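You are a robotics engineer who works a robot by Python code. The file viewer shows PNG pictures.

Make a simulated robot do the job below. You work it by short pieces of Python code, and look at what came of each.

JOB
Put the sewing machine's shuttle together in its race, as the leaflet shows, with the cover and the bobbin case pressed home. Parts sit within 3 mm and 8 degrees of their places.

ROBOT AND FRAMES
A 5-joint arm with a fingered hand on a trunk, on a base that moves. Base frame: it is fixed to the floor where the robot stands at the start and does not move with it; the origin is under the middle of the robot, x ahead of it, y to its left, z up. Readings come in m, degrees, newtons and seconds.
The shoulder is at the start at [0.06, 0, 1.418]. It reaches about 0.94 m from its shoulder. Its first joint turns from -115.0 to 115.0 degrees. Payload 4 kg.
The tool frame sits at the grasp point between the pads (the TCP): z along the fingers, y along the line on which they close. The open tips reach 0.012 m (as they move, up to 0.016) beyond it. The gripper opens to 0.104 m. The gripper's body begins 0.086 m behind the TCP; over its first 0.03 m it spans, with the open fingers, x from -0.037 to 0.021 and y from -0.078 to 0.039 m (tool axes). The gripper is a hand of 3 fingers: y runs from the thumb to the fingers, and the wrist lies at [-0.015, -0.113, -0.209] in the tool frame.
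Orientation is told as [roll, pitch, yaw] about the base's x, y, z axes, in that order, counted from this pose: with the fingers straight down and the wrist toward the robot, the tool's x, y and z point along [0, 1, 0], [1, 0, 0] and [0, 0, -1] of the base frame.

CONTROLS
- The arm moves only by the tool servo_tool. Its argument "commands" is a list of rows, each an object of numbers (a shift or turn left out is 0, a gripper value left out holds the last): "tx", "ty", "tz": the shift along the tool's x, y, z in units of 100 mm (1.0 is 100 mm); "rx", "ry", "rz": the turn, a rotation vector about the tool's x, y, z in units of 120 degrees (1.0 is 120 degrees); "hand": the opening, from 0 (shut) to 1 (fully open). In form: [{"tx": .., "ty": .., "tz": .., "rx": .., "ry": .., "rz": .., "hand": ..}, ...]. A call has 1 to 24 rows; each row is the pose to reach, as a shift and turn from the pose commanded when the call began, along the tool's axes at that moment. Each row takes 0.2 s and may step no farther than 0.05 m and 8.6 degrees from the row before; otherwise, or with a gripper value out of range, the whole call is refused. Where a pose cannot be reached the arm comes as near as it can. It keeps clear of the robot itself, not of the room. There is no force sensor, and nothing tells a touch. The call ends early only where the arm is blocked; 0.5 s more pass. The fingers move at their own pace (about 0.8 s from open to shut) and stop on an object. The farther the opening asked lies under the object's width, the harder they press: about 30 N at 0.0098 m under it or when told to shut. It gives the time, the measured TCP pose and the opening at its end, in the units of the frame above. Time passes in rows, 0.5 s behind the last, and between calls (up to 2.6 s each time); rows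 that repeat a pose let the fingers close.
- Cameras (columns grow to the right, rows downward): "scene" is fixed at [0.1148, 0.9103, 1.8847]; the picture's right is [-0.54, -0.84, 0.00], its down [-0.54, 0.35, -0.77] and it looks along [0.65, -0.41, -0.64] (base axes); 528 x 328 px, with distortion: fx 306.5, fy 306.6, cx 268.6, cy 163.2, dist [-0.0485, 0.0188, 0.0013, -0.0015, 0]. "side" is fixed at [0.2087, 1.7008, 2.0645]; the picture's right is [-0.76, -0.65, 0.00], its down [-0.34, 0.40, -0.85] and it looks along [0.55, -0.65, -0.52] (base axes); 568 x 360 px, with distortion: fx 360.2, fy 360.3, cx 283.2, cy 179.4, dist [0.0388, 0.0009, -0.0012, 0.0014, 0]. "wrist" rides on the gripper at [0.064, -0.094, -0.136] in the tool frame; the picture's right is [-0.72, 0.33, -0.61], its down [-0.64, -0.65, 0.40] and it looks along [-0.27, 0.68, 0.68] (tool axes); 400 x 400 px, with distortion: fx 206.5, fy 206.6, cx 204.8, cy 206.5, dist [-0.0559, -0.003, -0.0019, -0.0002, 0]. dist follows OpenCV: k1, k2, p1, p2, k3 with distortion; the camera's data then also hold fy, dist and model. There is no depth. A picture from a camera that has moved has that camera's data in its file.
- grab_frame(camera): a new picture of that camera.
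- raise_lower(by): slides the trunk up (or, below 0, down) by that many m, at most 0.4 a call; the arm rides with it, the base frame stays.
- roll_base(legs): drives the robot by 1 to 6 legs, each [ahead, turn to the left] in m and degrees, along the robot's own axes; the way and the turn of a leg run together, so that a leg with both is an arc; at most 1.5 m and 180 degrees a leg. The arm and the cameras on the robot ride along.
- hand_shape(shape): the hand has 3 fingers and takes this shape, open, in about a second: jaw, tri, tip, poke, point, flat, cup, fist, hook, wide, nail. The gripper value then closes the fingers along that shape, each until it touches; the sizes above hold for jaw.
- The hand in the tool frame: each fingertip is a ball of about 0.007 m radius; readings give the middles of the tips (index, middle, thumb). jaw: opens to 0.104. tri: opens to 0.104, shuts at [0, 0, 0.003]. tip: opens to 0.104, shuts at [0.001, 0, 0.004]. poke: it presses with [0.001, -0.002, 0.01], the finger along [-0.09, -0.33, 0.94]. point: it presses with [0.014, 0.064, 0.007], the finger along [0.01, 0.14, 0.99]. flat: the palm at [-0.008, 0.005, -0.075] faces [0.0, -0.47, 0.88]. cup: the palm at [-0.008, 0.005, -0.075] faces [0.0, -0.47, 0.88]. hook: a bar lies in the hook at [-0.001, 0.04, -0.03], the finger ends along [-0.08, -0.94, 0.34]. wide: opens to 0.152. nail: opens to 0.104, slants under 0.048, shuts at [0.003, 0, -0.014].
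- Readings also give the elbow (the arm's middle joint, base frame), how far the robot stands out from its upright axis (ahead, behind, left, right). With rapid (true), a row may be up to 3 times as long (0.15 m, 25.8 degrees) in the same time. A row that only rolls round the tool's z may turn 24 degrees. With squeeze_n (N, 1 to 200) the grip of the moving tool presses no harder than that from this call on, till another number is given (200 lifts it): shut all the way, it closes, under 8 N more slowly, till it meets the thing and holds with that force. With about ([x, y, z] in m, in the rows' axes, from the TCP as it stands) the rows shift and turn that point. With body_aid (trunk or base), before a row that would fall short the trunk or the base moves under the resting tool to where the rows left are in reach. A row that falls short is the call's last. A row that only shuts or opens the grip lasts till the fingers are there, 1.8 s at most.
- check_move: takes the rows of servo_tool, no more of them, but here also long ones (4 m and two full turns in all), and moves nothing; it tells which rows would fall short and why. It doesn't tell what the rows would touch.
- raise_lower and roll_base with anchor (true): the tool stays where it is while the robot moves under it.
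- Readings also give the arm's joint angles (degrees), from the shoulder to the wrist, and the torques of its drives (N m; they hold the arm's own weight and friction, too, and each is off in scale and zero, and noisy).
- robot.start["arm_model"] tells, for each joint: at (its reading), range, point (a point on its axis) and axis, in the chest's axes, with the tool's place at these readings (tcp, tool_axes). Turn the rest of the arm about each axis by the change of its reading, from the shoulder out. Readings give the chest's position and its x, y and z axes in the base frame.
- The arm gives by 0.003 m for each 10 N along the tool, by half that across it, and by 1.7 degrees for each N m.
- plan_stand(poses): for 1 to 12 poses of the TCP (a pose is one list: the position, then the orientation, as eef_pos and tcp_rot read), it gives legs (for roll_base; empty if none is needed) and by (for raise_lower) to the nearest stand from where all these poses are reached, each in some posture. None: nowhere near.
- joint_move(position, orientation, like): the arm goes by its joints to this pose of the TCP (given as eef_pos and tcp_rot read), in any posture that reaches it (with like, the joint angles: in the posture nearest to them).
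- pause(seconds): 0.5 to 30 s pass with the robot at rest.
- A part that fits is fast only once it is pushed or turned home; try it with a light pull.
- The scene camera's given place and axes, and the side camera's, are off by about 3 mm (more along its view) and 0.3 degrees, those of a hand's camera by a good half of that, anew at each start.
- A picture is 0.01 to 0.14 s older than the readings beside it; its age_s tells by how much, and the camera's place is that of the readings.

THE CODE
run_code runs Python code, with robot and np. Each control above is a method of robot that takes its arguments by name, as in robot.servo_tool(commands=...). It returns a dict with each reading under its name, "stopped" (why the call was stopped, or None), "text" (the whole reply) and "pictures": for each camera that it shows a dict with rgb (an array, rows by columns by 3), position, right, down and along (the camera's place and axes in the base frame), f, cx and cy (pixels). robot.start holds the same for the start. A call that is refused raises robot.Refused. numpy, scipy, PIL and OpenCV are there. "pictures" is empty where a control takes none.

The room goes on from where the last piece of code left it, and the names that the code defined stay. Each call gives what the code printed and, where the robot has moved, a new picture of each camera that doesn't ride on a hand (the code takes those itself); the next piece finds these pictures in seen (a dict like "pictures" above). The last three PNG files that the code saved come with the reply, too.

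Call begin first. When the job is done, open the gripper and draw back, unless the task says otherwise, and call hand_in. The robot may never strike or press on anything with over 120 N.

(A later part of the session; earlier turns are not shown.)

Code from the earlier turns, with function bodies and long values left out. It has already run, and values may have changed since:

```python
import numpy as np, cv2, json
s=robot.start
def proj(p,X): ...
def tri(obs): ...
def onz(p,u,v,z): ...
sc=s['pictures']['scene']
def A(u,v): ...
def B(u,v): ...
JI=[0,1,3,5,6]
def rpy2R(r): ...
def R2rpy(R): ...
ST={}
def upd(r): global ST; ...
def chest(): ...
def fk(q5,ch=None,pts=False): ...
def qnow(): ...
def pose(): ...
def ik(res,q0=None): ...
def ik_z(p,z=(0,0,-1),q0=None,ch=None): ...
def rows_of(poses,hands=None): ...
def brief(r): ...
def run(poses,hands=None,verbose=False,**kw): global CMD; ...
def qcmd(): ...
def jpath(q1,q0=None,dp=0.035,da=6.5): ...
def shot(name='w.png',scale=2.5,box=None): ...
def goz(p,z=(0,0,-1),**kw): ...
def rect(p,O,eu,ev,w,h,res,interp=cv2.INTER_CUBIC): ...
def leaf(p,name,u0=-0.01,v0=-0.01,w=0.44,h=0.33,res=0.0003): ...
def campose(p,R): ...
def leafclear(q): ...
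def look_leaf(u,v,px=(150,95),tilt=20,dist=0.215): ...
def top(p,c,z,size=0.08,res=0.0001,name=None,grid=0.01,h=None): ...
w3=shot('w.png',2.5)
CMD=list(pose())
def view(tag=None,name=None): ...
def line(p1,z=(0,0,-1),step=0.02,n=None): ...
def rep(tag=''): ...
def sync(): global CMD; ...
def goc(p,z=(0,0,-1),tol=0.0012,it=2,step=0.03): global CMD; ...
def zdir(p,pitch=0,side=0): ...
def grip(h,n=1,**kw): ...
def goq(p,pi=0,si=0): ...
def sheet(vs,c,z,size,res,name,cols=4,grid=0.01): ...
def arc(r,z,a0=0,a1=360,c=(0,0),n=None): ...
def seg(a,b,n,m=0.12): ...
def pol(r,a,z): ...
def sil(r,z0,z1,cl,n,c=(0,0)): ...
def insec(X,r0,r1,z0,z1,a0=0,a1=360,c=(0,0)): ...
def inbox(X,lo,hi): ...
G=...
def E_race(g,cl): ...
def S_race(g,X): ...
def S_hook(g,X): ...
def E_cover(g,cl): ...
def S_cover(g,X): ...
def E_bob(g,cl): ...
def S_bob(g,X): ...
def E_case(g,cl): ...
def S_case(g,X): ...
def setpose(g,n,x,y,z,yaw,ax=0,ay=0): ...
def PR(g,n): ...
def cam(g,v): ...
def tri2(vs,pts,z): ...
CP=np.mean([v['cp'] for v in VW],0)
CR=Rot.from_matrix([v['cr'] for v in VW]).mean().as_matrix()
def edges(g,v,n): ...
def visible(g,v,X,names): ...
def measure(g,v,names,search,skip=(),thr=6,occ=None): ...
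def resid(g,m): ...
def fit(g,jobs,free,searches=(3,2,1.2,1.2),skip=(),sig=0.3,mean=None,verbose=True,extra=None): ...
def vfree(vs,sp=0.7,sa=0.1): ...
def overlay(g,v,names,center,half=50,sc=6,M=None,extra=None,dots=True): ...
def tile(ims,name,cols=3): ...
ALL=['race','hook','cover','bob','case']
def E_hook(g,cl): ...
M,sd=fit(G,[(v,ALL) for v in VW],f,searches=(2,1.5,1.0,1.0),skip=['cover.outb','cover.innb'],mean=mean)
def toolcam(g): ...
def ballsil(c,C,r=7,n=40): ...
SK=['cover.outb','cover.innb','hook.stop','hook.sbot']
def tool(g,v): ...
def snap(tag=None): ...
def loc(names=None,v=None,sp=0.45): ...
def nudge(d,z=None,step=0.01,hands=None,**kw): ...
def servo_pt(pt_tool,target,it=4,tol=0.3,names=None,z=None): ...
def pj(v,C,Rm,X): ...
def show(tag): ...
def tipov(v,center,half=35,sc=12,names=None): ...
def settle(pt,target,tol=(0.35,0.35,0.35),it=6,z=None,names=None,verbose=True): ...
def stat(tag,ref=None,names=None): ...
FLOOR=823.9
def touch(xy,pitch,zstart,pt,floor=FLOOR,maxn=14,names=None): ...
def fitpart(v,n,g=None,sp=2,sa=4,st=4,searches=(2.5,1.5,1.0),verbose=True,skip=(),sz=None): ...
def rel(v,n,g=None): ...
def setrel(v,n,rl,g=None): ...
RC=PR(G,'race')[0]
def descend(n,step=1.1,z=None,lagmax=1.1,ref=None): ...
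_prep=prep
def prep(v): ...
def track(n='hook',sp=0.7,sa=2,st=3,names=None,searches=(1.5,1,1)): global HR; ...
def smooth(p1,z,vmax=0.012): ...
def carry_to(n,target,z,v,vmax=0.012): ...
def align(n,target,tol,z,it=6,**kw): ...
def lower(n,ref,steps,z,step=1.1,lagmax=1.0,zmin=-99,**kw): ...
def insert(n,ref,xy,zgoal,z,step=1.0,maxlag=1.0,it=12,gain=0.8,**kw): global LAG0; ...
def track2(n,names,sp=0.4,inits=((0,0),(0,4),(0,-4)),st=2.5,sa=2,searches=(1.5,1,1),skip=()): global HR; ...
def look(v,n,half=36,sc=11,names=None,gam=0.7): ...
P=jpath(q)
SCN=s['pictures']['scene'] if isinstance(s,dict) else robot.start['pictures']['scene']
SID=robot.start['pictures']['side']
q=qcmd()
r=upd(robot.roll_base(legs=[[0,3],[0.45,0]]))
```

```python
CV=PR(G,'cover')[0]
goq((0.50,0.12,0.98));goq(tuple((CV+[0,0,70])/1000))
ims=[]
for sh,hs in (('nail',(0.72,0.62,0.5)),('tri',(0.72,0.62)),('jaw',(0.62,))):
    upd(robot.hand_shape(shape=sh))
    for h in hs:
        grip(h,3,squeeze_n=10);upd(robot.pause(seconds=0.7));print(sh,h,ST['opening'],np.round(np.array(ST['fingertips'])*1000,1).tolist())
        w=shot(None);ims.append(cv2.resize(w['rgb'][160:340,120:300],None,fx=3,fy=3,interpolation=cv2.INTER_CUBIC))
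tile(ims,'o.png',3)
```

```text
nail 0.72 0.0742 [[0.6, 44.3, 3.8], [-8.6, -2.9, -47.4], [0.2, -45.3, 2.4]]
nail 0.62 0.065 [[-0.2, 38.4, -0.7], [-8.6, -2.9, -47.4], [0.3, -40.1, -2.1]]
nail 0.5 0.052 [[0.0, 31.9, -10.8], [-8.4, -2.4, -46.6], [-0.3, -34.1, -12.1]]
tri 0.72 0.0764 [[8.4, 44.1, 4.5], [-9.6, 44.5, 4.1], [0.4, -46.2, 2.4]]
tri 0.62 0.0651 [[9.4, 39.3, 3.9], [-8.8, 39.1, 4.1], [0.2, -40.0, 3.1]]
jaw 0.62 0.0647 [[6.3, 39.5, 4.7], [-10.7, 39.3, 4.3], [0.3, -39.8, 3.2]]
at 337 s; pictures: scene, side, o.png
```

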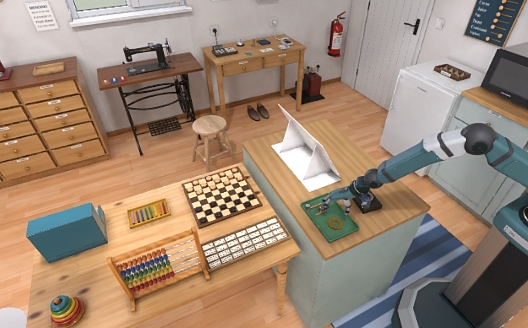

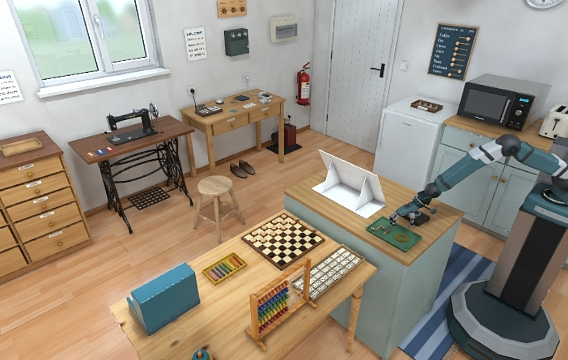

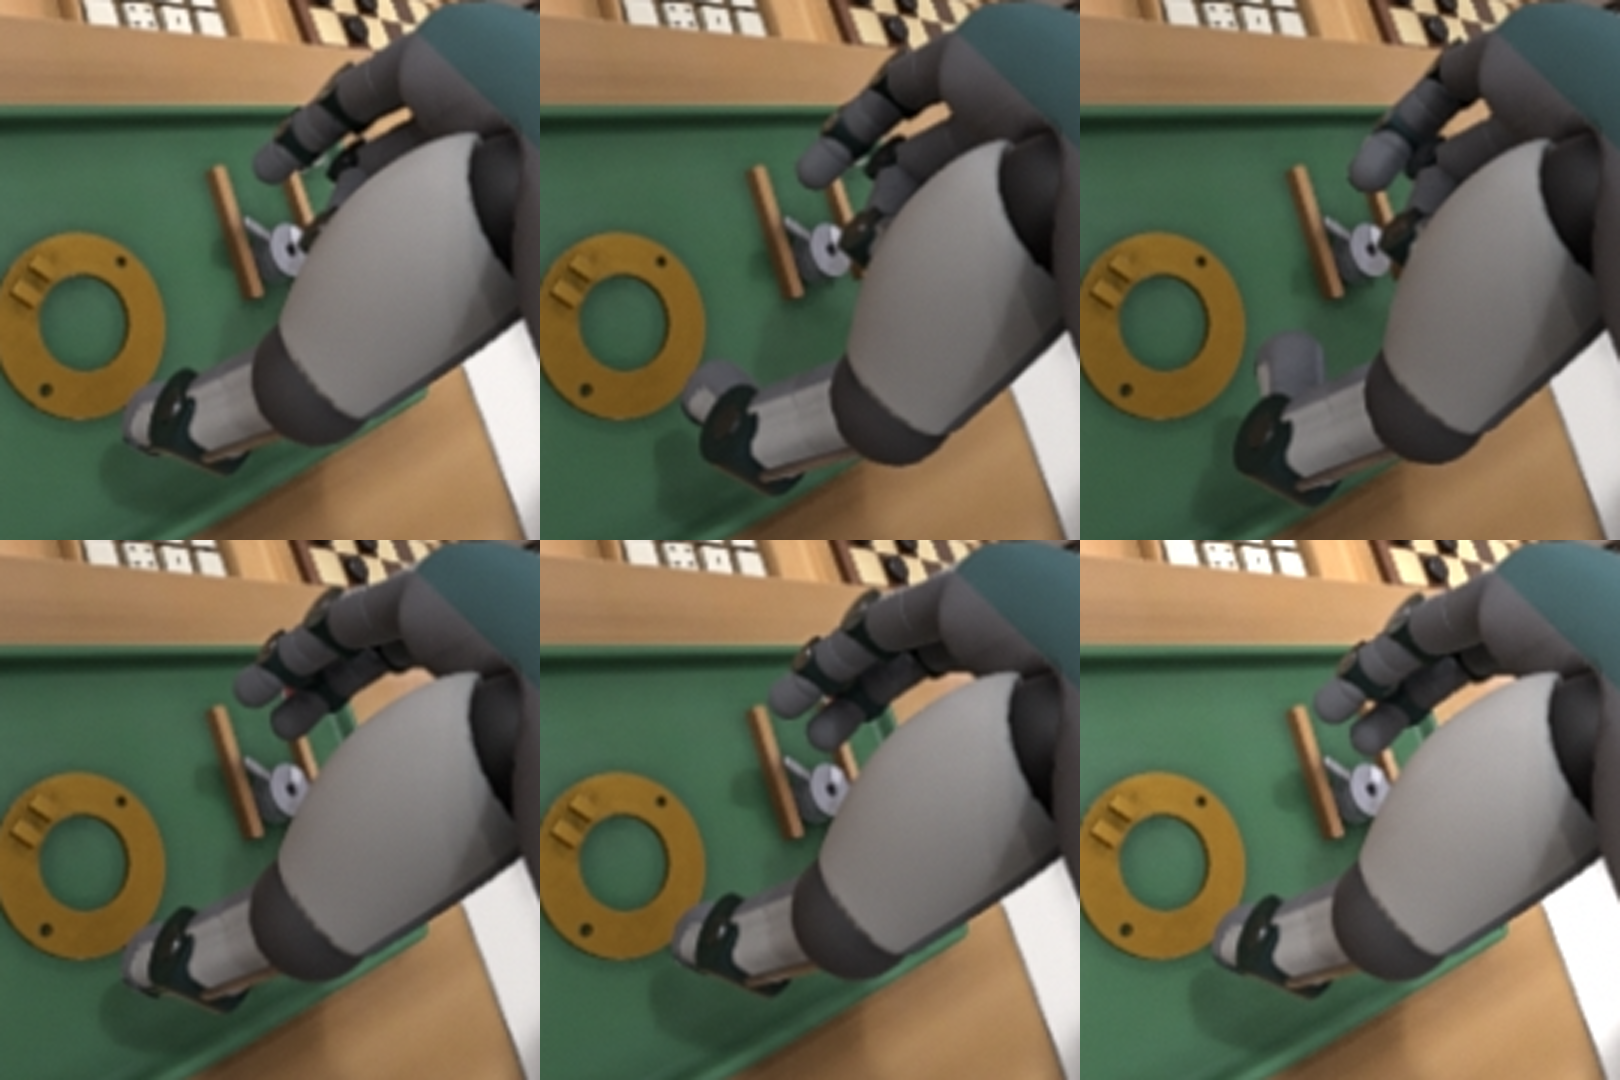

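```python
def prep(v):
    _prep(v);v['shape']=ST['shape'];op=ST['opening']
    cf=lambda f:pj(v,CP*1000,CR,np.array([f])*1000)[0].astype(int)
    m=v['mask']
    if ST['shape']=='nail' and op<0.07:
        m=np.zeros((400,400),np.uint8)
        cv2.fillPoly(m,[np.array([(400,190),(325,170),(275,158),(260,163),(245,178),(240,203),(219,232),(212,272),(205,305),(225,317),(295,280),(335,330),(365,370),(385,400),(400,400)])],1)
        ft=v['ft'];kn=cf(ft[2]+[0,-0.016,-0.014])
        cv2.line(m,tuple(map(int,cf(ft[0])+[-1,1])),(250,182),1,19);cv2.line(m,tuple(map(int,cf(ft[2])+[0,-2])),tuple(map(int,kn)),1,22);cv2.line(m,tuple(map(int,kn)),(225,297),1,36)
    elif op>0.04:
        cv2.line(m,tuple(map(int,cf(v['ft'][2])+[8,4])),(222,292),1,34)
    v['mask']=m
upd(robot.hand_shape(shape='tri'));grip(0.73,3);upd(robot.pause(seconds=0.7))
ZC=zdir(CV/1000,0.3,0);PIN=np.array([0,1.0,13.3])   # lowest point of the tips
FL=np.r_[CV[:2],FLOOR]
v=settle(PIN,FL+[0,0,14],z=ZC,tol=(.8,.8,2))
v=settle(PIN,FL+[0,0,3],z=ZC,tol=(.6,.6,1),it=3)
v=descend(7,z=ZC,lagmax=0.8,ref=FL)
tile([tipov(v,CV,70,6),overlay(G,v,ALL,CV,70,6,extra=None)*0+overlay(G,{**v,'rgb':v['mask'][...,None]*np.uint8(60)+v['rgb']//2},ALL,CV,70,6,dots=False)],'o.png',2)
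```

```text
err [-11.46   2.56 -48.1 ] rpy [-0.27  0.16 36.4 ] tq [  0.04 -23.51  -5.22  -0.85   0.04]
  err [0.48 0.44 1.33] rpy [-0.37 -0.34 37.32] tq [ -0.09 -24.04  -5.02  -0.95   0.13]
  err [ 0.48  0.44 -9.67] rpy [-0.37 -0.34 37.31] tq [ -0.09 -24.04  -5.02  -0.95   0.13]
  err [ 0.01 -1.19 -0.28] rpy [-0.33 -0.27 37.35] tq [ -0.71 -23.01  -5.21  -0.9    0.15]
  err [0.66 0.03 0.3 ] rpy [-0.24 -0.16 37.16] tq [  0.35 -24.38  -4.98  -1.03   0.07]
  err [ 0.2  -0.39 -0.76] rpy [-0.24 -0.14 37.19] tq [ -0.43 -23.35  -4.94  -0.94   0.05]
  [-0.14 -0.3   2.33] lag -0.3 dtq [ 0.11 -0.42 -0.74 -0.06  0.  ] 0.0761
  [-0.49  0.1   1.09] lag -0.44 dtq [ 0.18 -0.46 -0.43 -0.03  0.07] 0.0761
  [-0.43  0.26  1.41] lag 0.98 dtq [ 0.43 -0.62 -0.05  0.09  0.05] 0.0761
  [-0.18 -0.61 -0.05] lag 0.61 dtq [ 0.17 -0.69 -0.08  0.06  0.01] 0.0761
  [-0.28 -0.22 -1.05] lag 0.72 dtq [0.25 0.11 0.16 0.06 0.05] 0.0762
  [-0.04 -0.6  -1.44] lag 1.43 dtq [-0.04  1.37  0.64  0.47  0.08] 0.0762
at 346 s; pictures: scene, side, o.png
```

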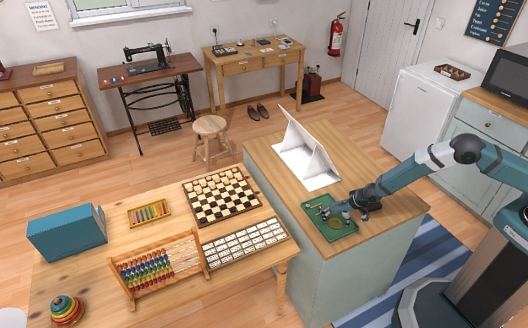

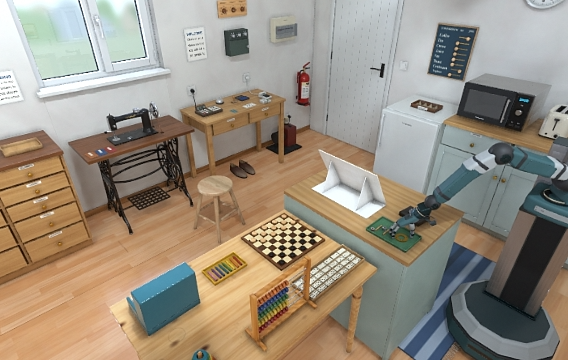

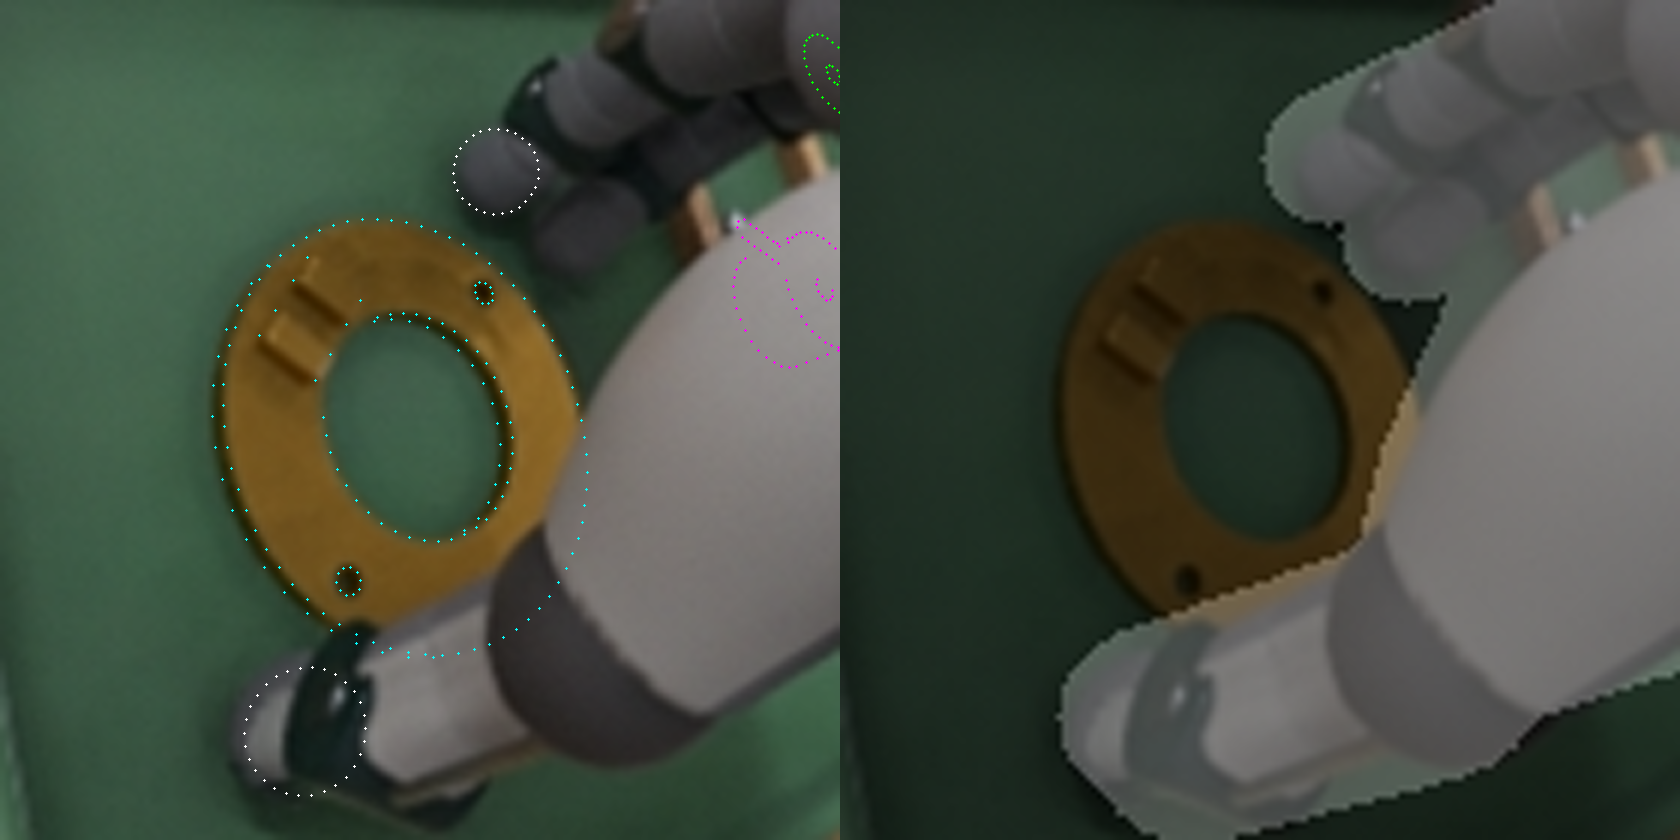

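```python
nudge([0,0,0.9],ZC)
grip(0.0,4,squeeze_n=5)
NM=['race','hook','case','bob']
v=stat('shut',FL,names=['cover']);print(ST['fingertips']);va=v
HR=rel(v,'cover');print(HR[0])
nudge([0,0,5],ZC,step=0.0015);v=snap();v['T']=tool(G,v);print(ST['opening'],np.array(ST['joint torques'])[JI])
tile([overlay(G,va,ALL,CV,70,6),overlay(G,v,ALL,CV,70,6)],'o.png',2)
```

```text
shut pin-ref [ 0.81 -0.36 -0.77] cmd [-9.66  2.49 -3.43] rpy [-0.24 -0.19 37.08] tq [ -0.03 -20.96  -4.24  -0.18   0.04] ft [[8.3, 32.800000000000004, 3.7], [-0.6, -34.5, 2.6]] open 0.0536
[[0.0083, 0.0328, 0.0037], [-0.0095, 0.0329, 0.0038], [-0.0006, -0.0345, 0.0026]]
[0.7586 0.5889 9.1224]
0.0465 [ -0.29 -24.    -5.08  -0.94   0.07]
at 350 s; pictures: scene, side, o.png
```

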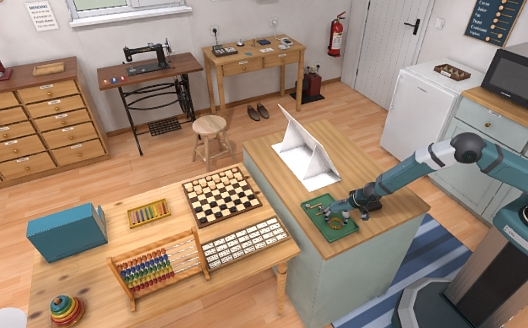

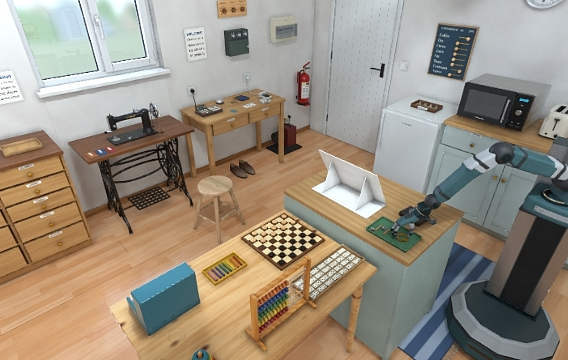

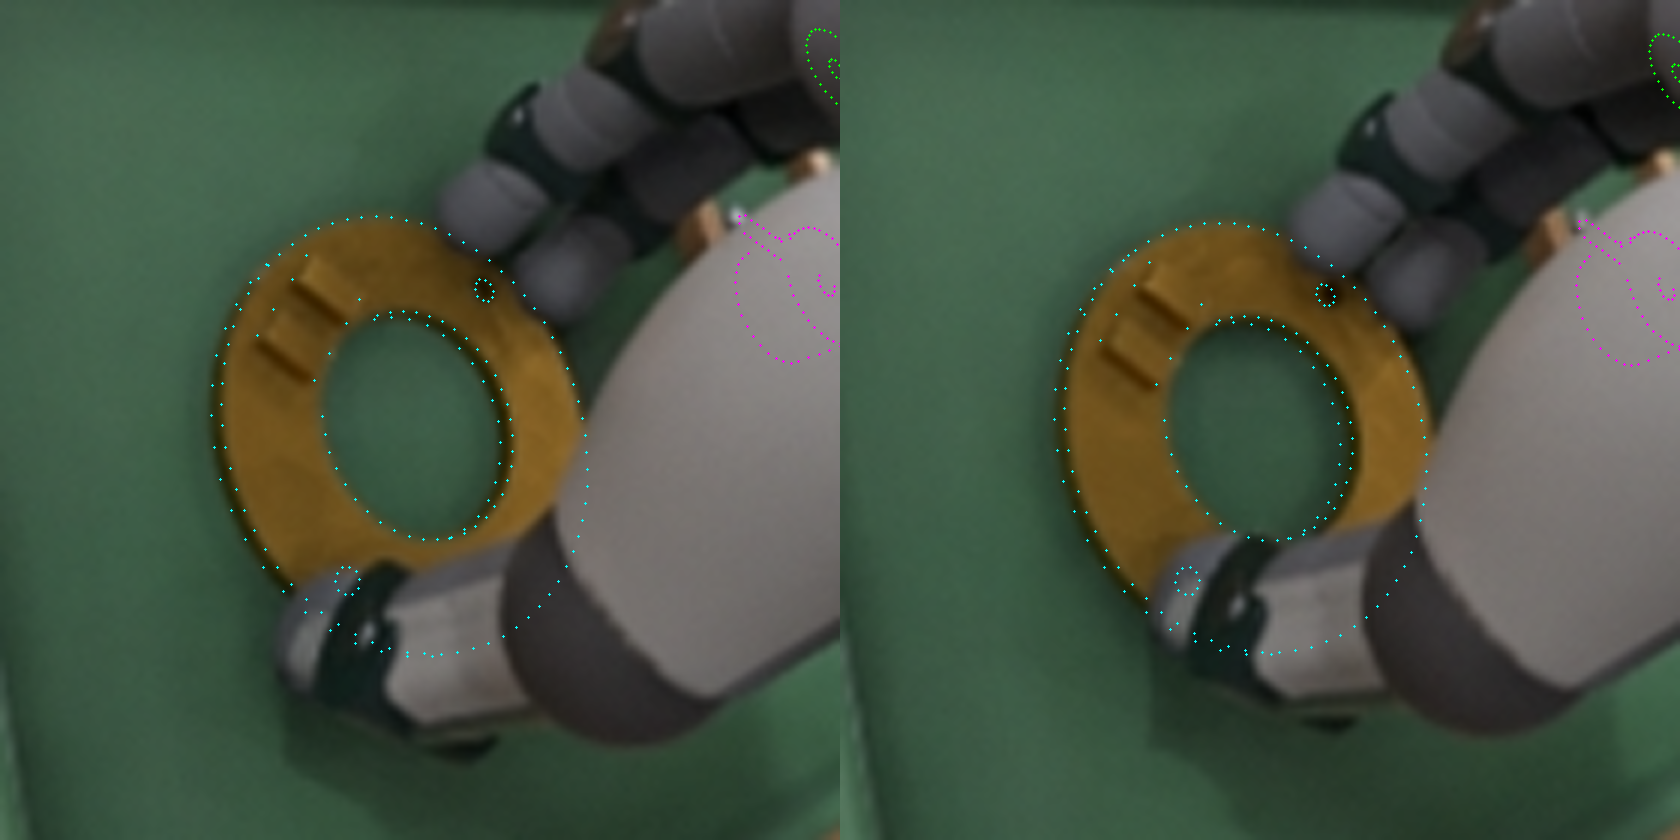

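```python
grip(0.6,2);nudge([0,0,25],ZC)
upd(robot.hand_shape(shape='nail'));grip(0.56,3,squeeze_n=10);upd(robot.pause(seconds=0.7));print(ST['opening'],ST['fingertips'])
STATIC=['race','hook','cover','bob','case']
v=snap();fit(G,[(v,STATIC)],{**vfree([v],3,0.1),'cover.x':1,'cover.y':1,'cover.a':2},searches=(2.5,1.5,1),skip=SK)
CV=PR(G,'cover')[0];FL=np.r_[CV[:2],FLOOR]
ZC=zdir(CV/1000,0.6,0);PIN=np.array([0,0.3,2.0])
_loc=loc
def loc(names=None,v=None,sp=2.0):
    # start from the last known offset between readings and the picture-based frame
    global OFF
    v=v or snap();i=v['id']
    for k,d in zip('xyzabc',OFF): G[f'v{i}.{k}']=float(d)
    mean={f'v{i}.{k}':float(d) for k,d in zip('xyzabc',OFF)}
    M,sd_=fit(G,[(v,names or STATIC)],vfree([v],0.5,0.07),searches=(2,1.2,1.0),skip=SK,verbose=False,mean=mean)
    v['M']=M;v['sd']=np.array([sd_[f"v{i}.{k}"] for k in 'xyz']);v['T']=tool(G,v)
    v['d']=np.array([G[f'v{i}.{k}'] for k in 'xyzabc']);OFF=OFF+0.25*(v['d']-OFF);return v
OFF=np.array([G[f"v{v['id']}.{k}"] for k in 'xyzabc']);print(OFF)
v=settle(PIN,FL+[0,0,9],z=ZC,tol=(.6,.6,1.5))
v=descend(14,z=ZC,lagmax=0.8,ref=FL);print(v['ft']*1000)
tile([tipov(v,CV,70,6),overlay(G,v,ALL,CV,70,6,dots=False)],'o.png',2)
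```

```text
0.058 [[0.0004, 0.0359, -0.0062], [-0.0091, -0.0041, -0.0472], [0.001, -0.0374, -0.0076]]
n 118 med|r| 0.092
cover.x=674.64±0.55, cover.y=210.31±0.60, cover.a=127.20±0.25
[ 0.4737  0.3958 -0.8827  0.1035  0.0017 -0.049 ]
  err [ -1.04   0.01 -30.58] rpy [-0.17 -0.19 37.08] tq [ -0.31 -23.73  -5.51  -0.87   0.13]
  err [-0.69 -0.79  0.75] rpy [-0.13 -0.08 37.11] tq [ -0.01 -23.93  -5.13  -0.93   0.05]
  err [ 0.02 -0.2  -0.47] rpy [-0.16 -0.22 37.12] tq [ -0.44 -24.37  -4.91  -0.86   0.06]
  [-0.1  -0.75  8.49] lag 0.04 dtq [ 0.37  0.93 -0.47 -0.07 -0.01] 0.058
  [ 0.03 -0.23  6.98] lag -0.37 dtq [ 0.    0.84 -0.2  -0.11 -0.05] 0.058
  [ 0.68 -0.76  6.87] lag 0.61 dtq [ 0.61  0.25  0.09 -0.07  0.08] 0.058
  [ 0.32 -0.89  5.08] lag -0.07 dtq [ 0.39  0.29 -0.17 -0.1   0.  ] 0.058
  [ 0.21 -0.53  4.02] lag -0.03 dtq [ 0.36  0.79 -0.45 -0.03  0.  ] 0.058
  [ 0.48 -0.11  2.46] lag -0.5 dtq [-0.09  0.38 -0.38 -0.09  0.05] 0.058
  [ 0.49 -0.02  2.63] lag 0.77 dtq [ 0.33  0.31  0.19 -0.02 -0.04] 0.058
  [0.43 0.27 1.73] lag 0.97 dtq [ 0.01  0.93 -0.01  0.1  -0.02] 0.058
  [-0.07 -0.04  1.01] lag 1.36 dtq [ 0.85  1.7   0.47  0.34 -0.02] 0.058
[[  0.4  35.9  -6.2]
 [ -9.1  -4.1 -47.2]
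 [  0.5 -37.3  -8.1]]
at 362 s; pictures: scene, side, o.png
```

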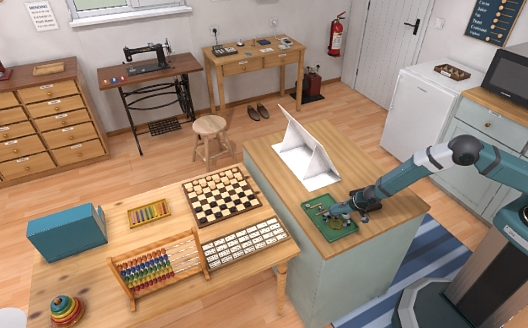

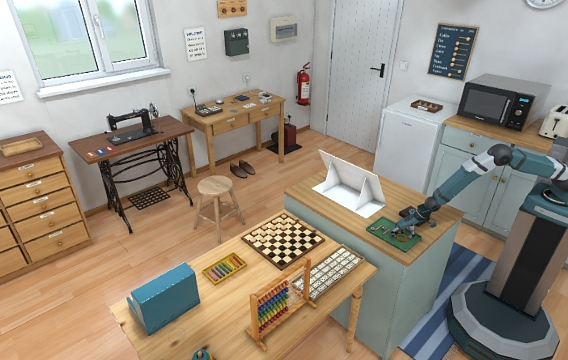

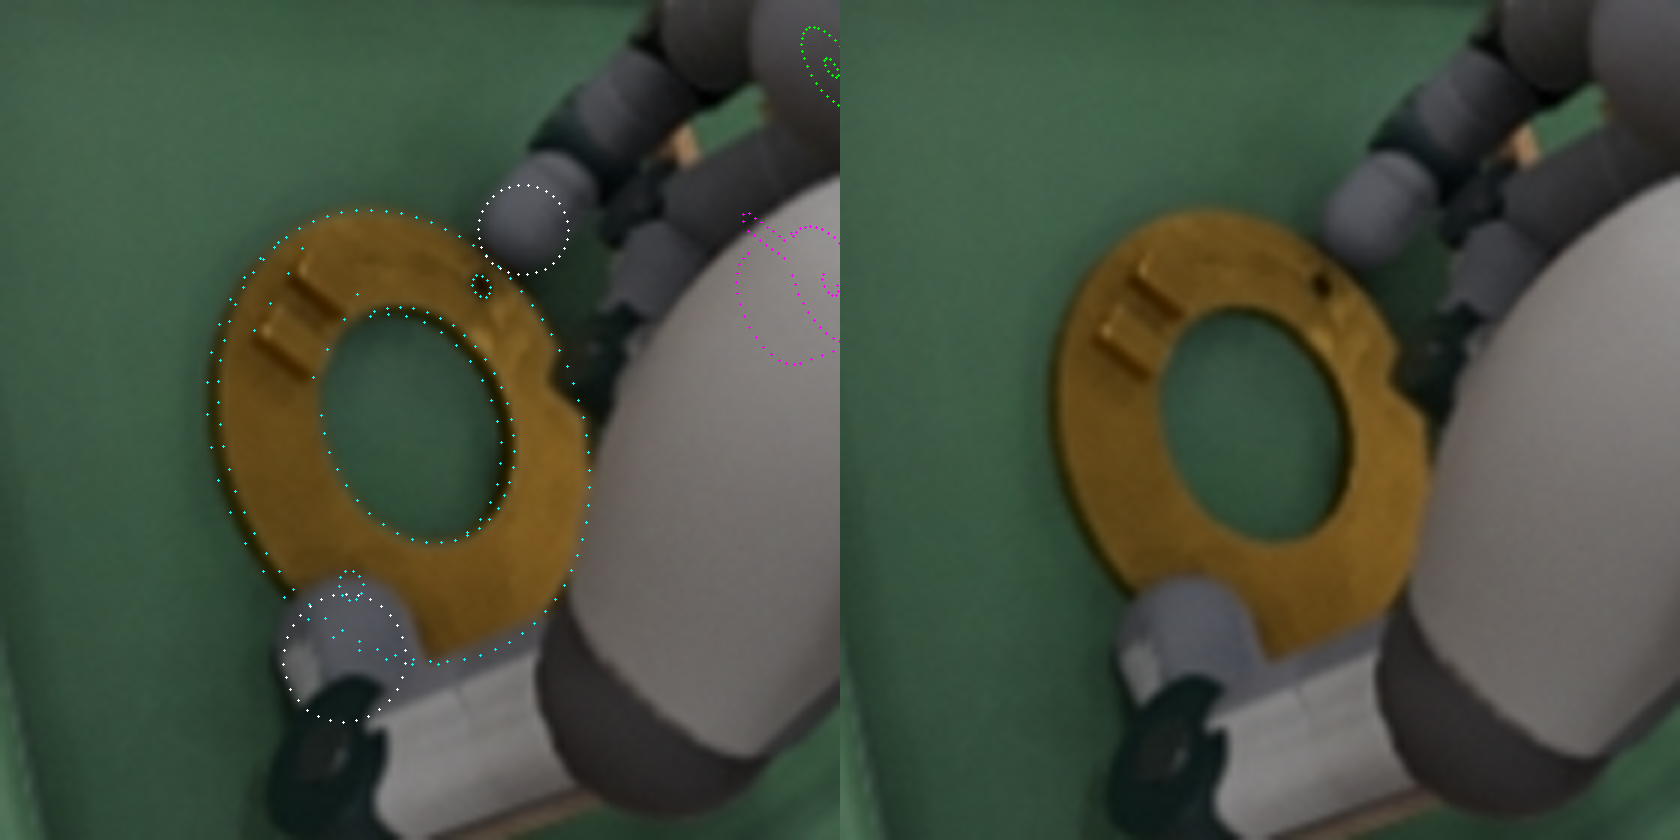

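```python
nudge([0,0,8],ZC);xt=CMD[1][:,0].copy();nudge(-22*xt,ZC);nudge([0,0,-3.5],ZC)
v=descend(12,z=ZC,lagmax=0.9,ref=FL-22*xt);print(v['ft']*1000)
tile([tipov(v,CV-22*xt,70,6),overlay(G,v,ALL,CV-22*xt,70,6,dots=False)],'o.png',2)
nudge([0,0,12],ZC)
```

```text
[0.26 0.76 3.52] lag -0.13 dtq [-0.17  0.16  0.07 -0.07  0.04] 0.0582
  [ 0.8  -0.02  2.14] lag -0.41 dtq [-0.13  0.09 -0.03 -0.04  0.05] 0.0582
  [0.87 0.2  1.42] lag -0.03 dtq [-0.39  0.88  0.22  0.2   0.06] 0.0582
  [0.63 0.05 1.09] lag 0.74 dtq [-0.34  2.27  0.74  0.32  0.05] 0.0582
  [0.33 0.48 0.74] lag 1.49 dtq [ 0.17  3.31  1.03  0.29 -0.01] 0.0579
[[  0.4  35.9  -6.2]
 [ -9.1  -4.1 -47.2]
 [  1.  -37.4  -8.4]]
at 369 s; pictures: scene, side, o.png
```

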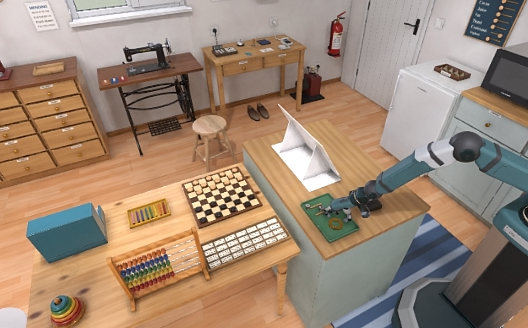

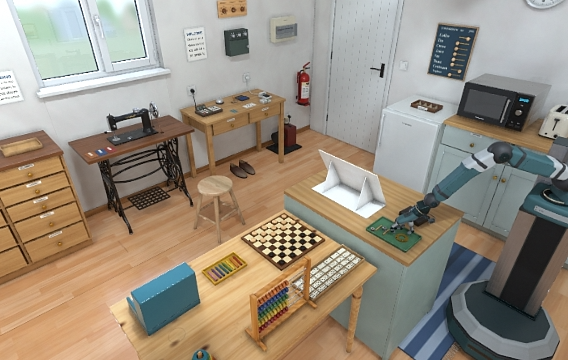

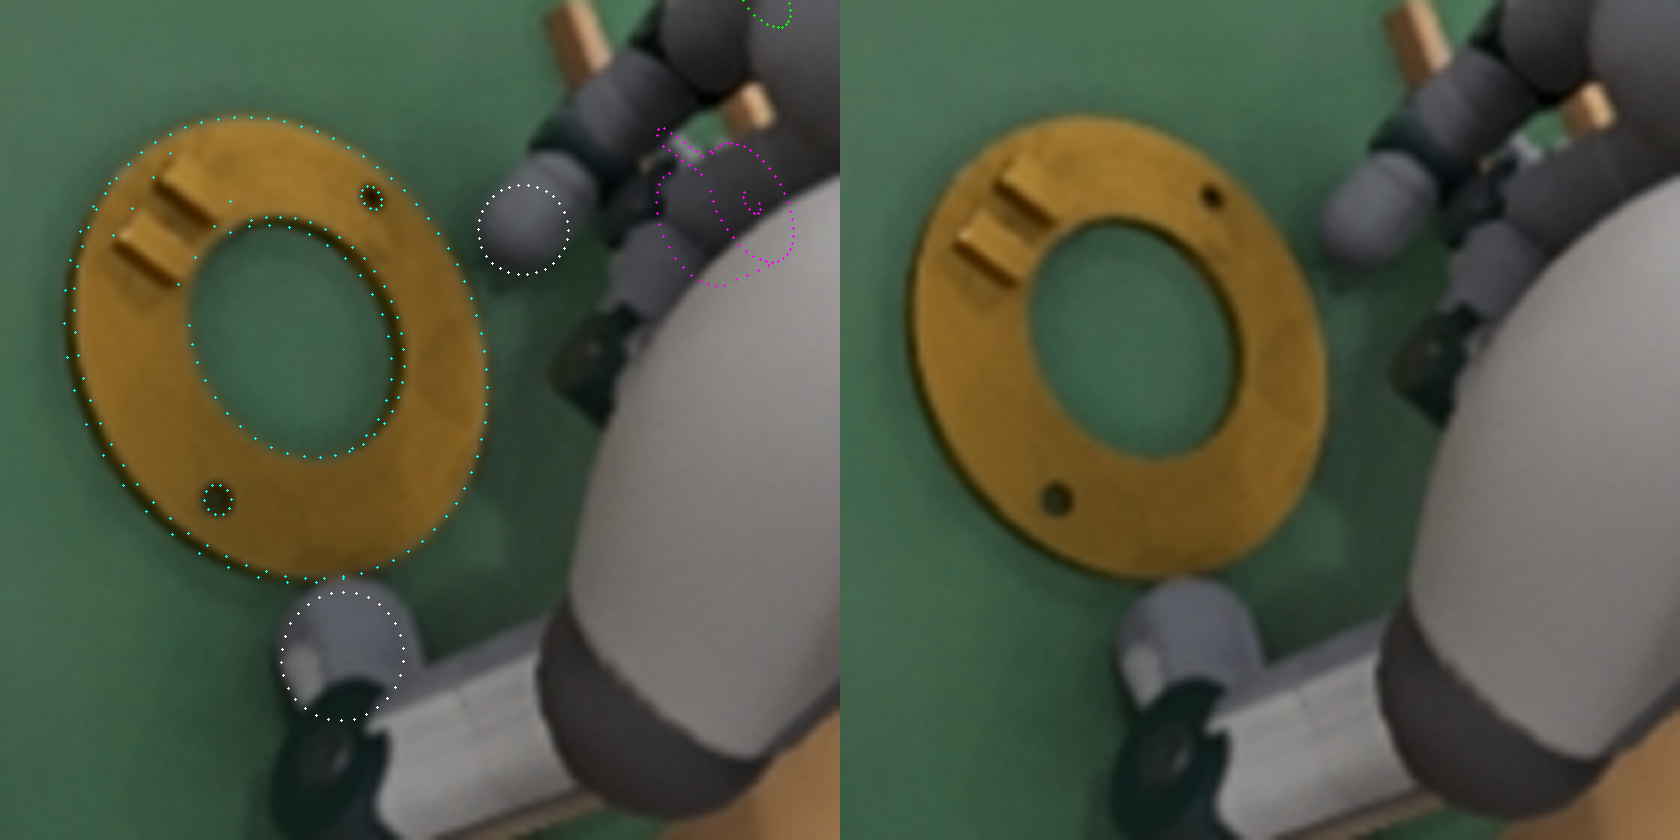

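```python
nudge(22*xt,ZC)
v=settle(PIN,FL+[0,0,6],z=ZC,tol=(.5,.5,1.5))
p,R=v['T'];dz=FL[2]+0.2-(p+R@PIN)[2];nudge([0,0,dz],ZC);v=stat('down',FL,names=['cover'])
c=CMD[0].copy();q=qcmd()
P=[fk(ik_z(c+[0,0,-d/1000],ZC,q)[0]) for d in (1.0,2.0,2.5,2.5)]
run(P,[0.525,0.45,0.3,0.3],squeeze_n=8)
v=snap();v['T']=(v['tcp'][0]*1000+OFF[:3],v['tcp'][1]);va=v
print(v['T'][0]+v['T'][1]@PIN-FL,ST['opening'],v['ft']*1000,v['tq'])
nudge([0,0,9],ZC,step=0.002);v=snap();print(ST['opening'],v['ft']*1000,v['tq'])
for a in (va,v):
    for k,d in zip('xyzabc',OFF): G[f"v{a['id']}.{k}"]=float(d)
tile([overlay(G,va,ALL,CV,70,6),overlay(G,v,ALL,CV,70,6)],'o.png',2)
```

```text
err [-0.53  0.73 -4.37] rpy [-0.19 -0.29 36.94] tq [ -0.6  -24.04  -5.3   -0.75   0.18]
  err [-0.15 -0.43  0.36] rpy [-0.16 -0.28 37.02] tq [ -0.44 -23.64  -5.08  -0.93   0.09]
down pin-ref [0.11 0.72 1.03] cmd [-10.69   1.36  -0.67] rpy [-0.12 -0.25 37.05] tq [ -0.04 -23.11  -4.67  -0.99   0.08] ft [[0.4, 35.9, -6.2], [0.3, -36.8, -8.200000000000001]] open 0.0578
[-0.4847  0.6245  0.4511] 0.0563 [[  0.3  33.2  -7.8]
 [ -8.9  -4.1 -55.2]
 [  0.  -34.7  -9.2]] [ -0.15 -21.74  -4.08  -0.52   0.04]
0.0563 [[  0.3  33.2  -7.8]
 [ -9.2  -2.6 -57.9]
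 [  0.  -34.7  -9.2]] [  0.02 -24.72  -5.65  -0.87   0.07]
at 374 s; pictures: scene, side, o.png
```

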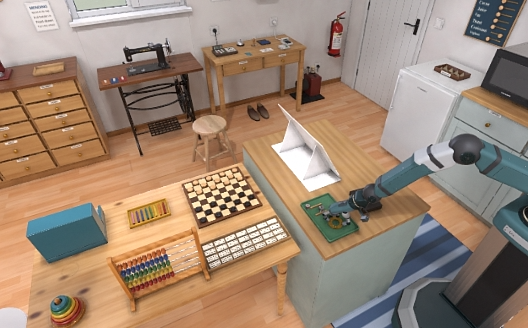

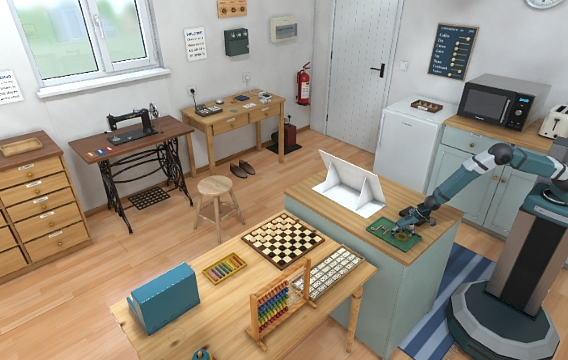

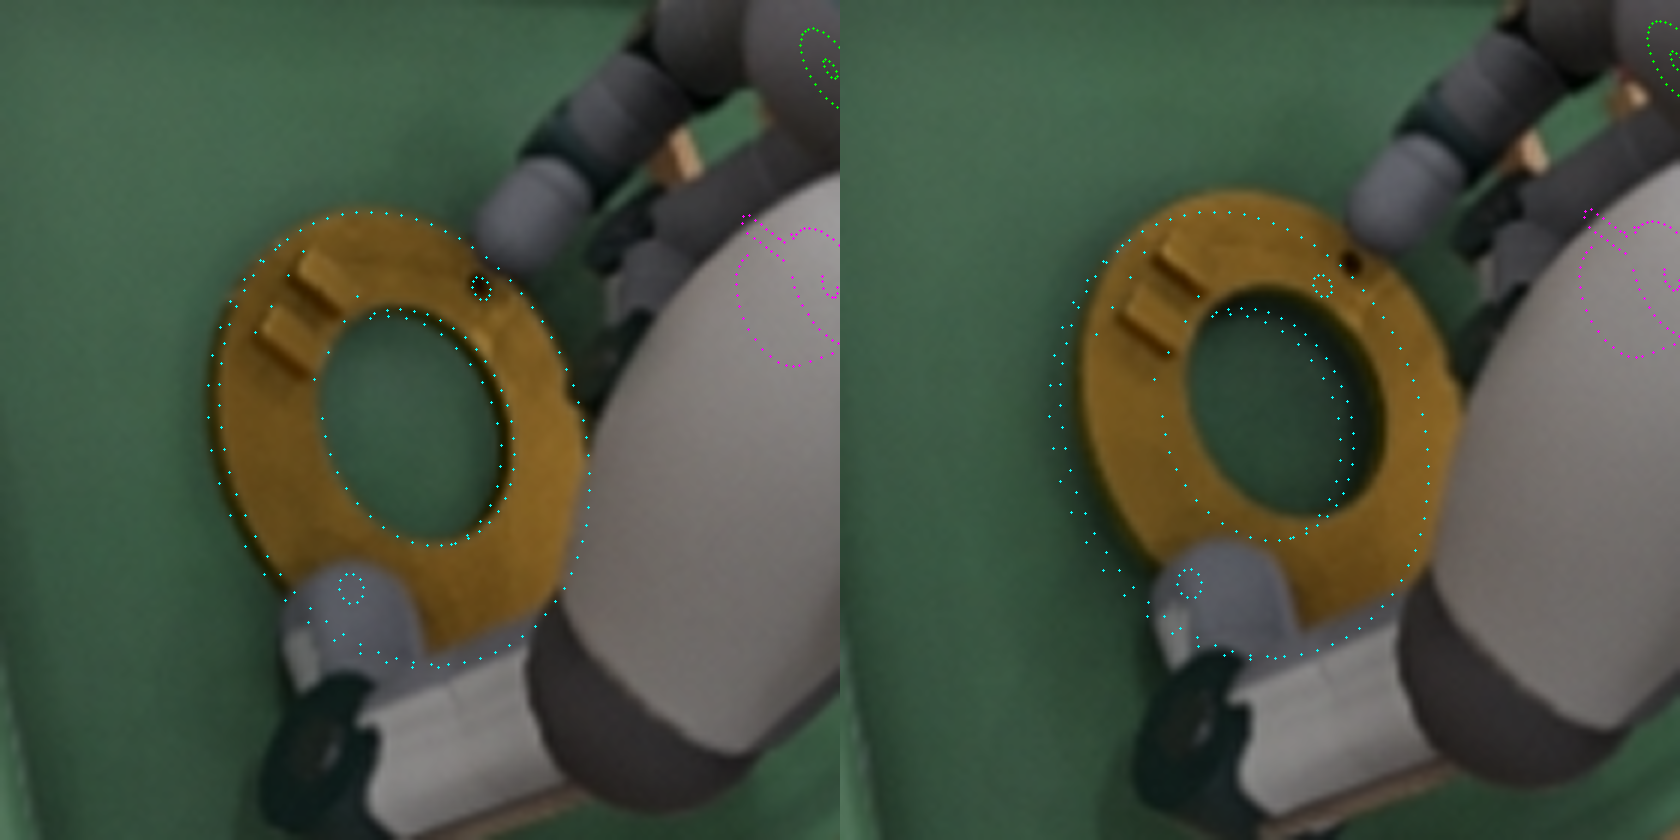

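```python
def nolocate():
    v=snap()
    for k,d in zip('xyzabc',OFF): G[f"v{v['id']}.{k}"]=float(d)
    v['T']=tool(G,v);return v
def inhand(v,n,sp=0.7,sa=1.5,st=2,searches=(2,1.2,1),skip=()):
    global HR
    setrel(v,n,HR);M,sd_=fitpart(v,n,sp=sp,sa=sa,st=st,searches=searches,verbose=False,skip=skip);HR=rel(v,n)
    r=np.concatenate([resid(G,m) for m in M])
    print(n,'rel',np.round(HR[0],2),'yaw',round(G[n+'.a'],2),'tilt',round(G[n+'.tx'],2),round(G[n+'.ty'],2),'n',len(r),'med',round(float(np.median(abs(r))),2),'open',ST['opening'],'t',ST['time'])
va['T']=tool(G,va);fitpart(va,'cover',sp=1.5,sa=2,st=0,sz=0.5);HR=rel(va,'cover');print(HR[0])
v['T']=tool(G,v);inhand(v,'cover');inhand(v,'cover')
for i in range(2):
    upd(robot.pause(seconds=6));v=nolocate();inhand(v,'cover')
c=CMD[0].copy();q=qcmd()
run([fk(ik_z(c+np.array(d)/1000,ZC,q)[0]) for d in [(8,0,3),(-8,0,0),(0,8,8),(0,-8,0),(0,0,10),(0,0,0),(0,0,0)]]);v=nolocate();inhand(v,'cover')
look(v,'cover',60,7)
```

```text
n 73 med|r| 0.098
cover.x=674.69±0.18, cover.y=210.84±0.07, cover.z=827.01±0.22, cover.a=127.08±0.48
[-0.4103  0.6918 -0.6511]
cover rel [-0.76  0.81 -0.41] yaw 126.56 tilt -2.91 -1.9 n 72 med 0.06 open 0.0563 t 373.7
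cover rel [-0.81  0.9  -0.29] yaw 126.52 tilt -2.98 -2.02 n 72 med 0.06 open 0.0563 t 373.7
cover rel [-0.79  0.9  -0.29] yaw 126.47 tilt -3.09 -2.07 n 72 med 0.06 open 0.0563 t 379.7
cover rel [-0.55  1.02 -0.14] yaw 126.74 tilt -3.06 -2.69 n 72 med 0.06 open 0.056 t 385.7
cover rel [-0.51  1.06 -0.13] yaw 127.17 tilt -4.63 -4.2 n 72 med 0.05 open 0.0561 t 387.5
at 387 s; pictures: scene, side, o.png
```

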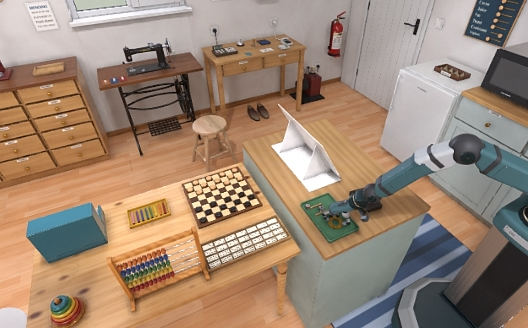

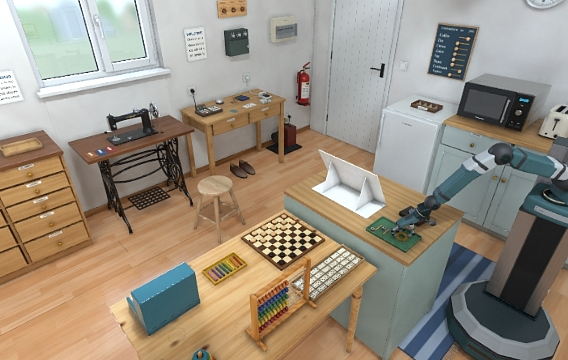

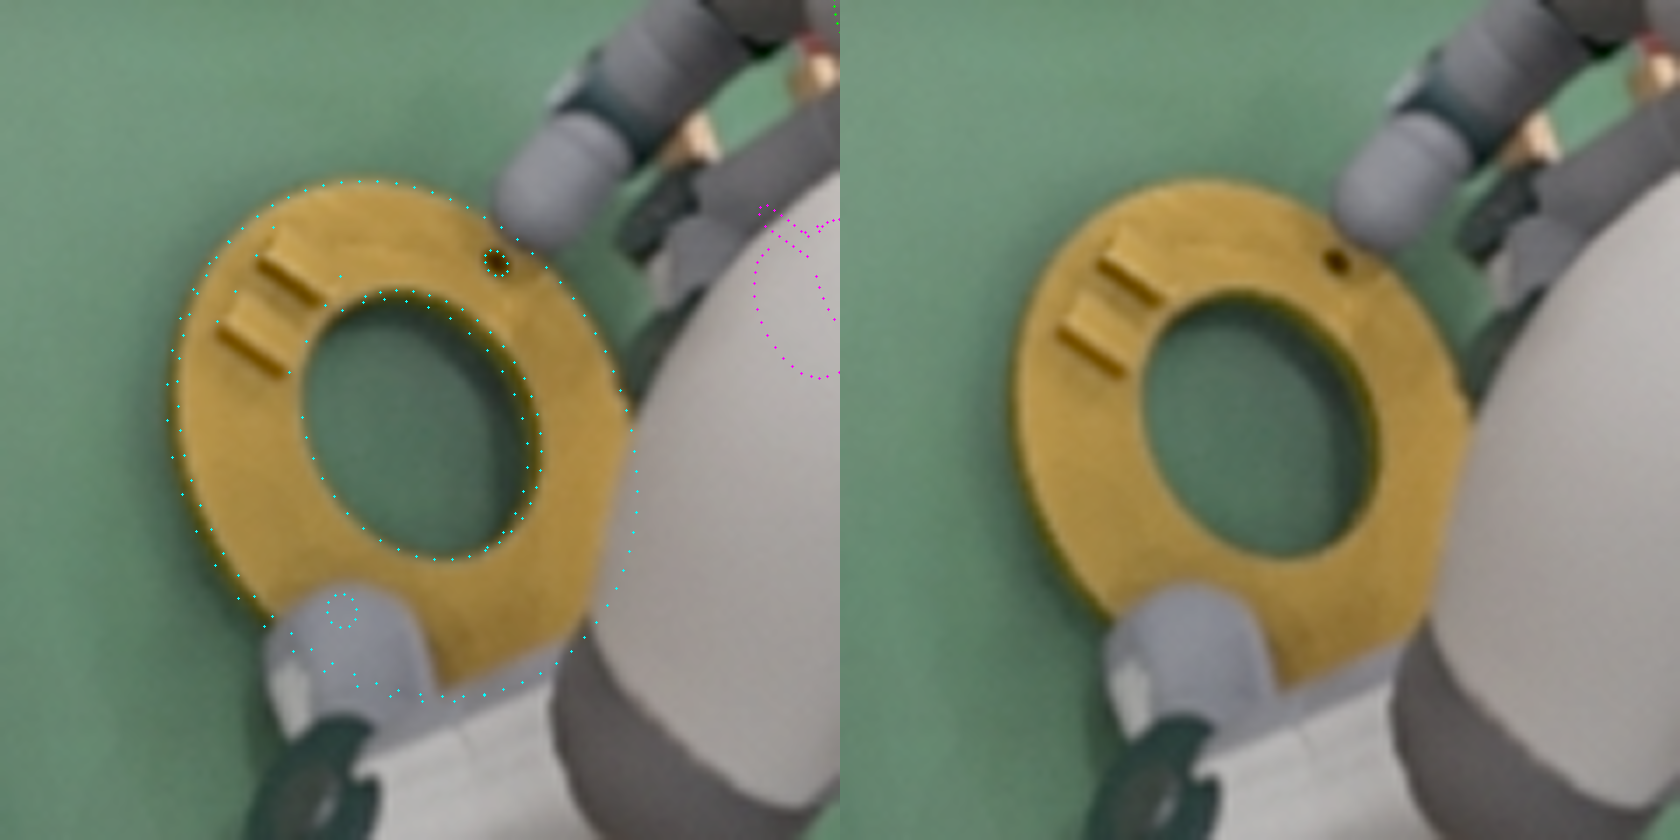

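```python
def shake():
    c=CMD[0].copy();q=qcmd();z=CMD[1][:,2]
    run([fk(ik_z(c+np.array(d)/1000,z,q)[0]) for d in [(8,0,3),(-8,0,0),(0,8,8),(0,-8,0),(0,0,10),(0,0,0),(0,0,0)]])
nudge([0,0,2],ZC)
shake();v=nolocate();inhand(v,'cover')
grip(0.3,3,squeeze_n=15);v=nolocate();inhand(v,'cover');print(v['ft']*1000)
for i in range(3):
    shake();v=nolocate();inhand(v,'cover')
upd(robot.pause(seconds=6));v=nolocate();inhand(v,'cover')
look(v,'cover',60,7)
```

```text
cover rel [-0.56  0.97 -0.17] yaw 127.75 tilt -6.7 -5.33 n 69 med 0.05 open 0.0561 t 389.8
cover rel [-0.08  1.16  0.13] yaw 127.83 tilt -6.46 -5.59 n 72 med 0.07 open 0.0563 t 390.5
[[  0.9  33.5  -7.8]
 [ -9.1  -1.6 -58.5]
 [  0.  -34.7  -9.2]]
cover rel [-0.03  1.18  0.23] yaw 127.66 tilt -7.13 -6.23 n 72 med 0.08 open 0.0563 t 392.2
cover rel [-0.02  1.22  0.33] yaw 127.5 tilt -7.53 -6.85 n 72 med 0.08 open 0.0563 t 394.0
cover rel [0.37 1.31 0.22] yaw 126.45 tilt -8.13 -6.73 n 70 med 0.09 open 0.056 t 396.0
cover rel [-0.24  1.35  0.18] yaw 127.16 tilt -8.67 -7.07 n 68 med 0.07 open 0.056 t 402.0
at 402 s; pictures: scene, side, o.png
```

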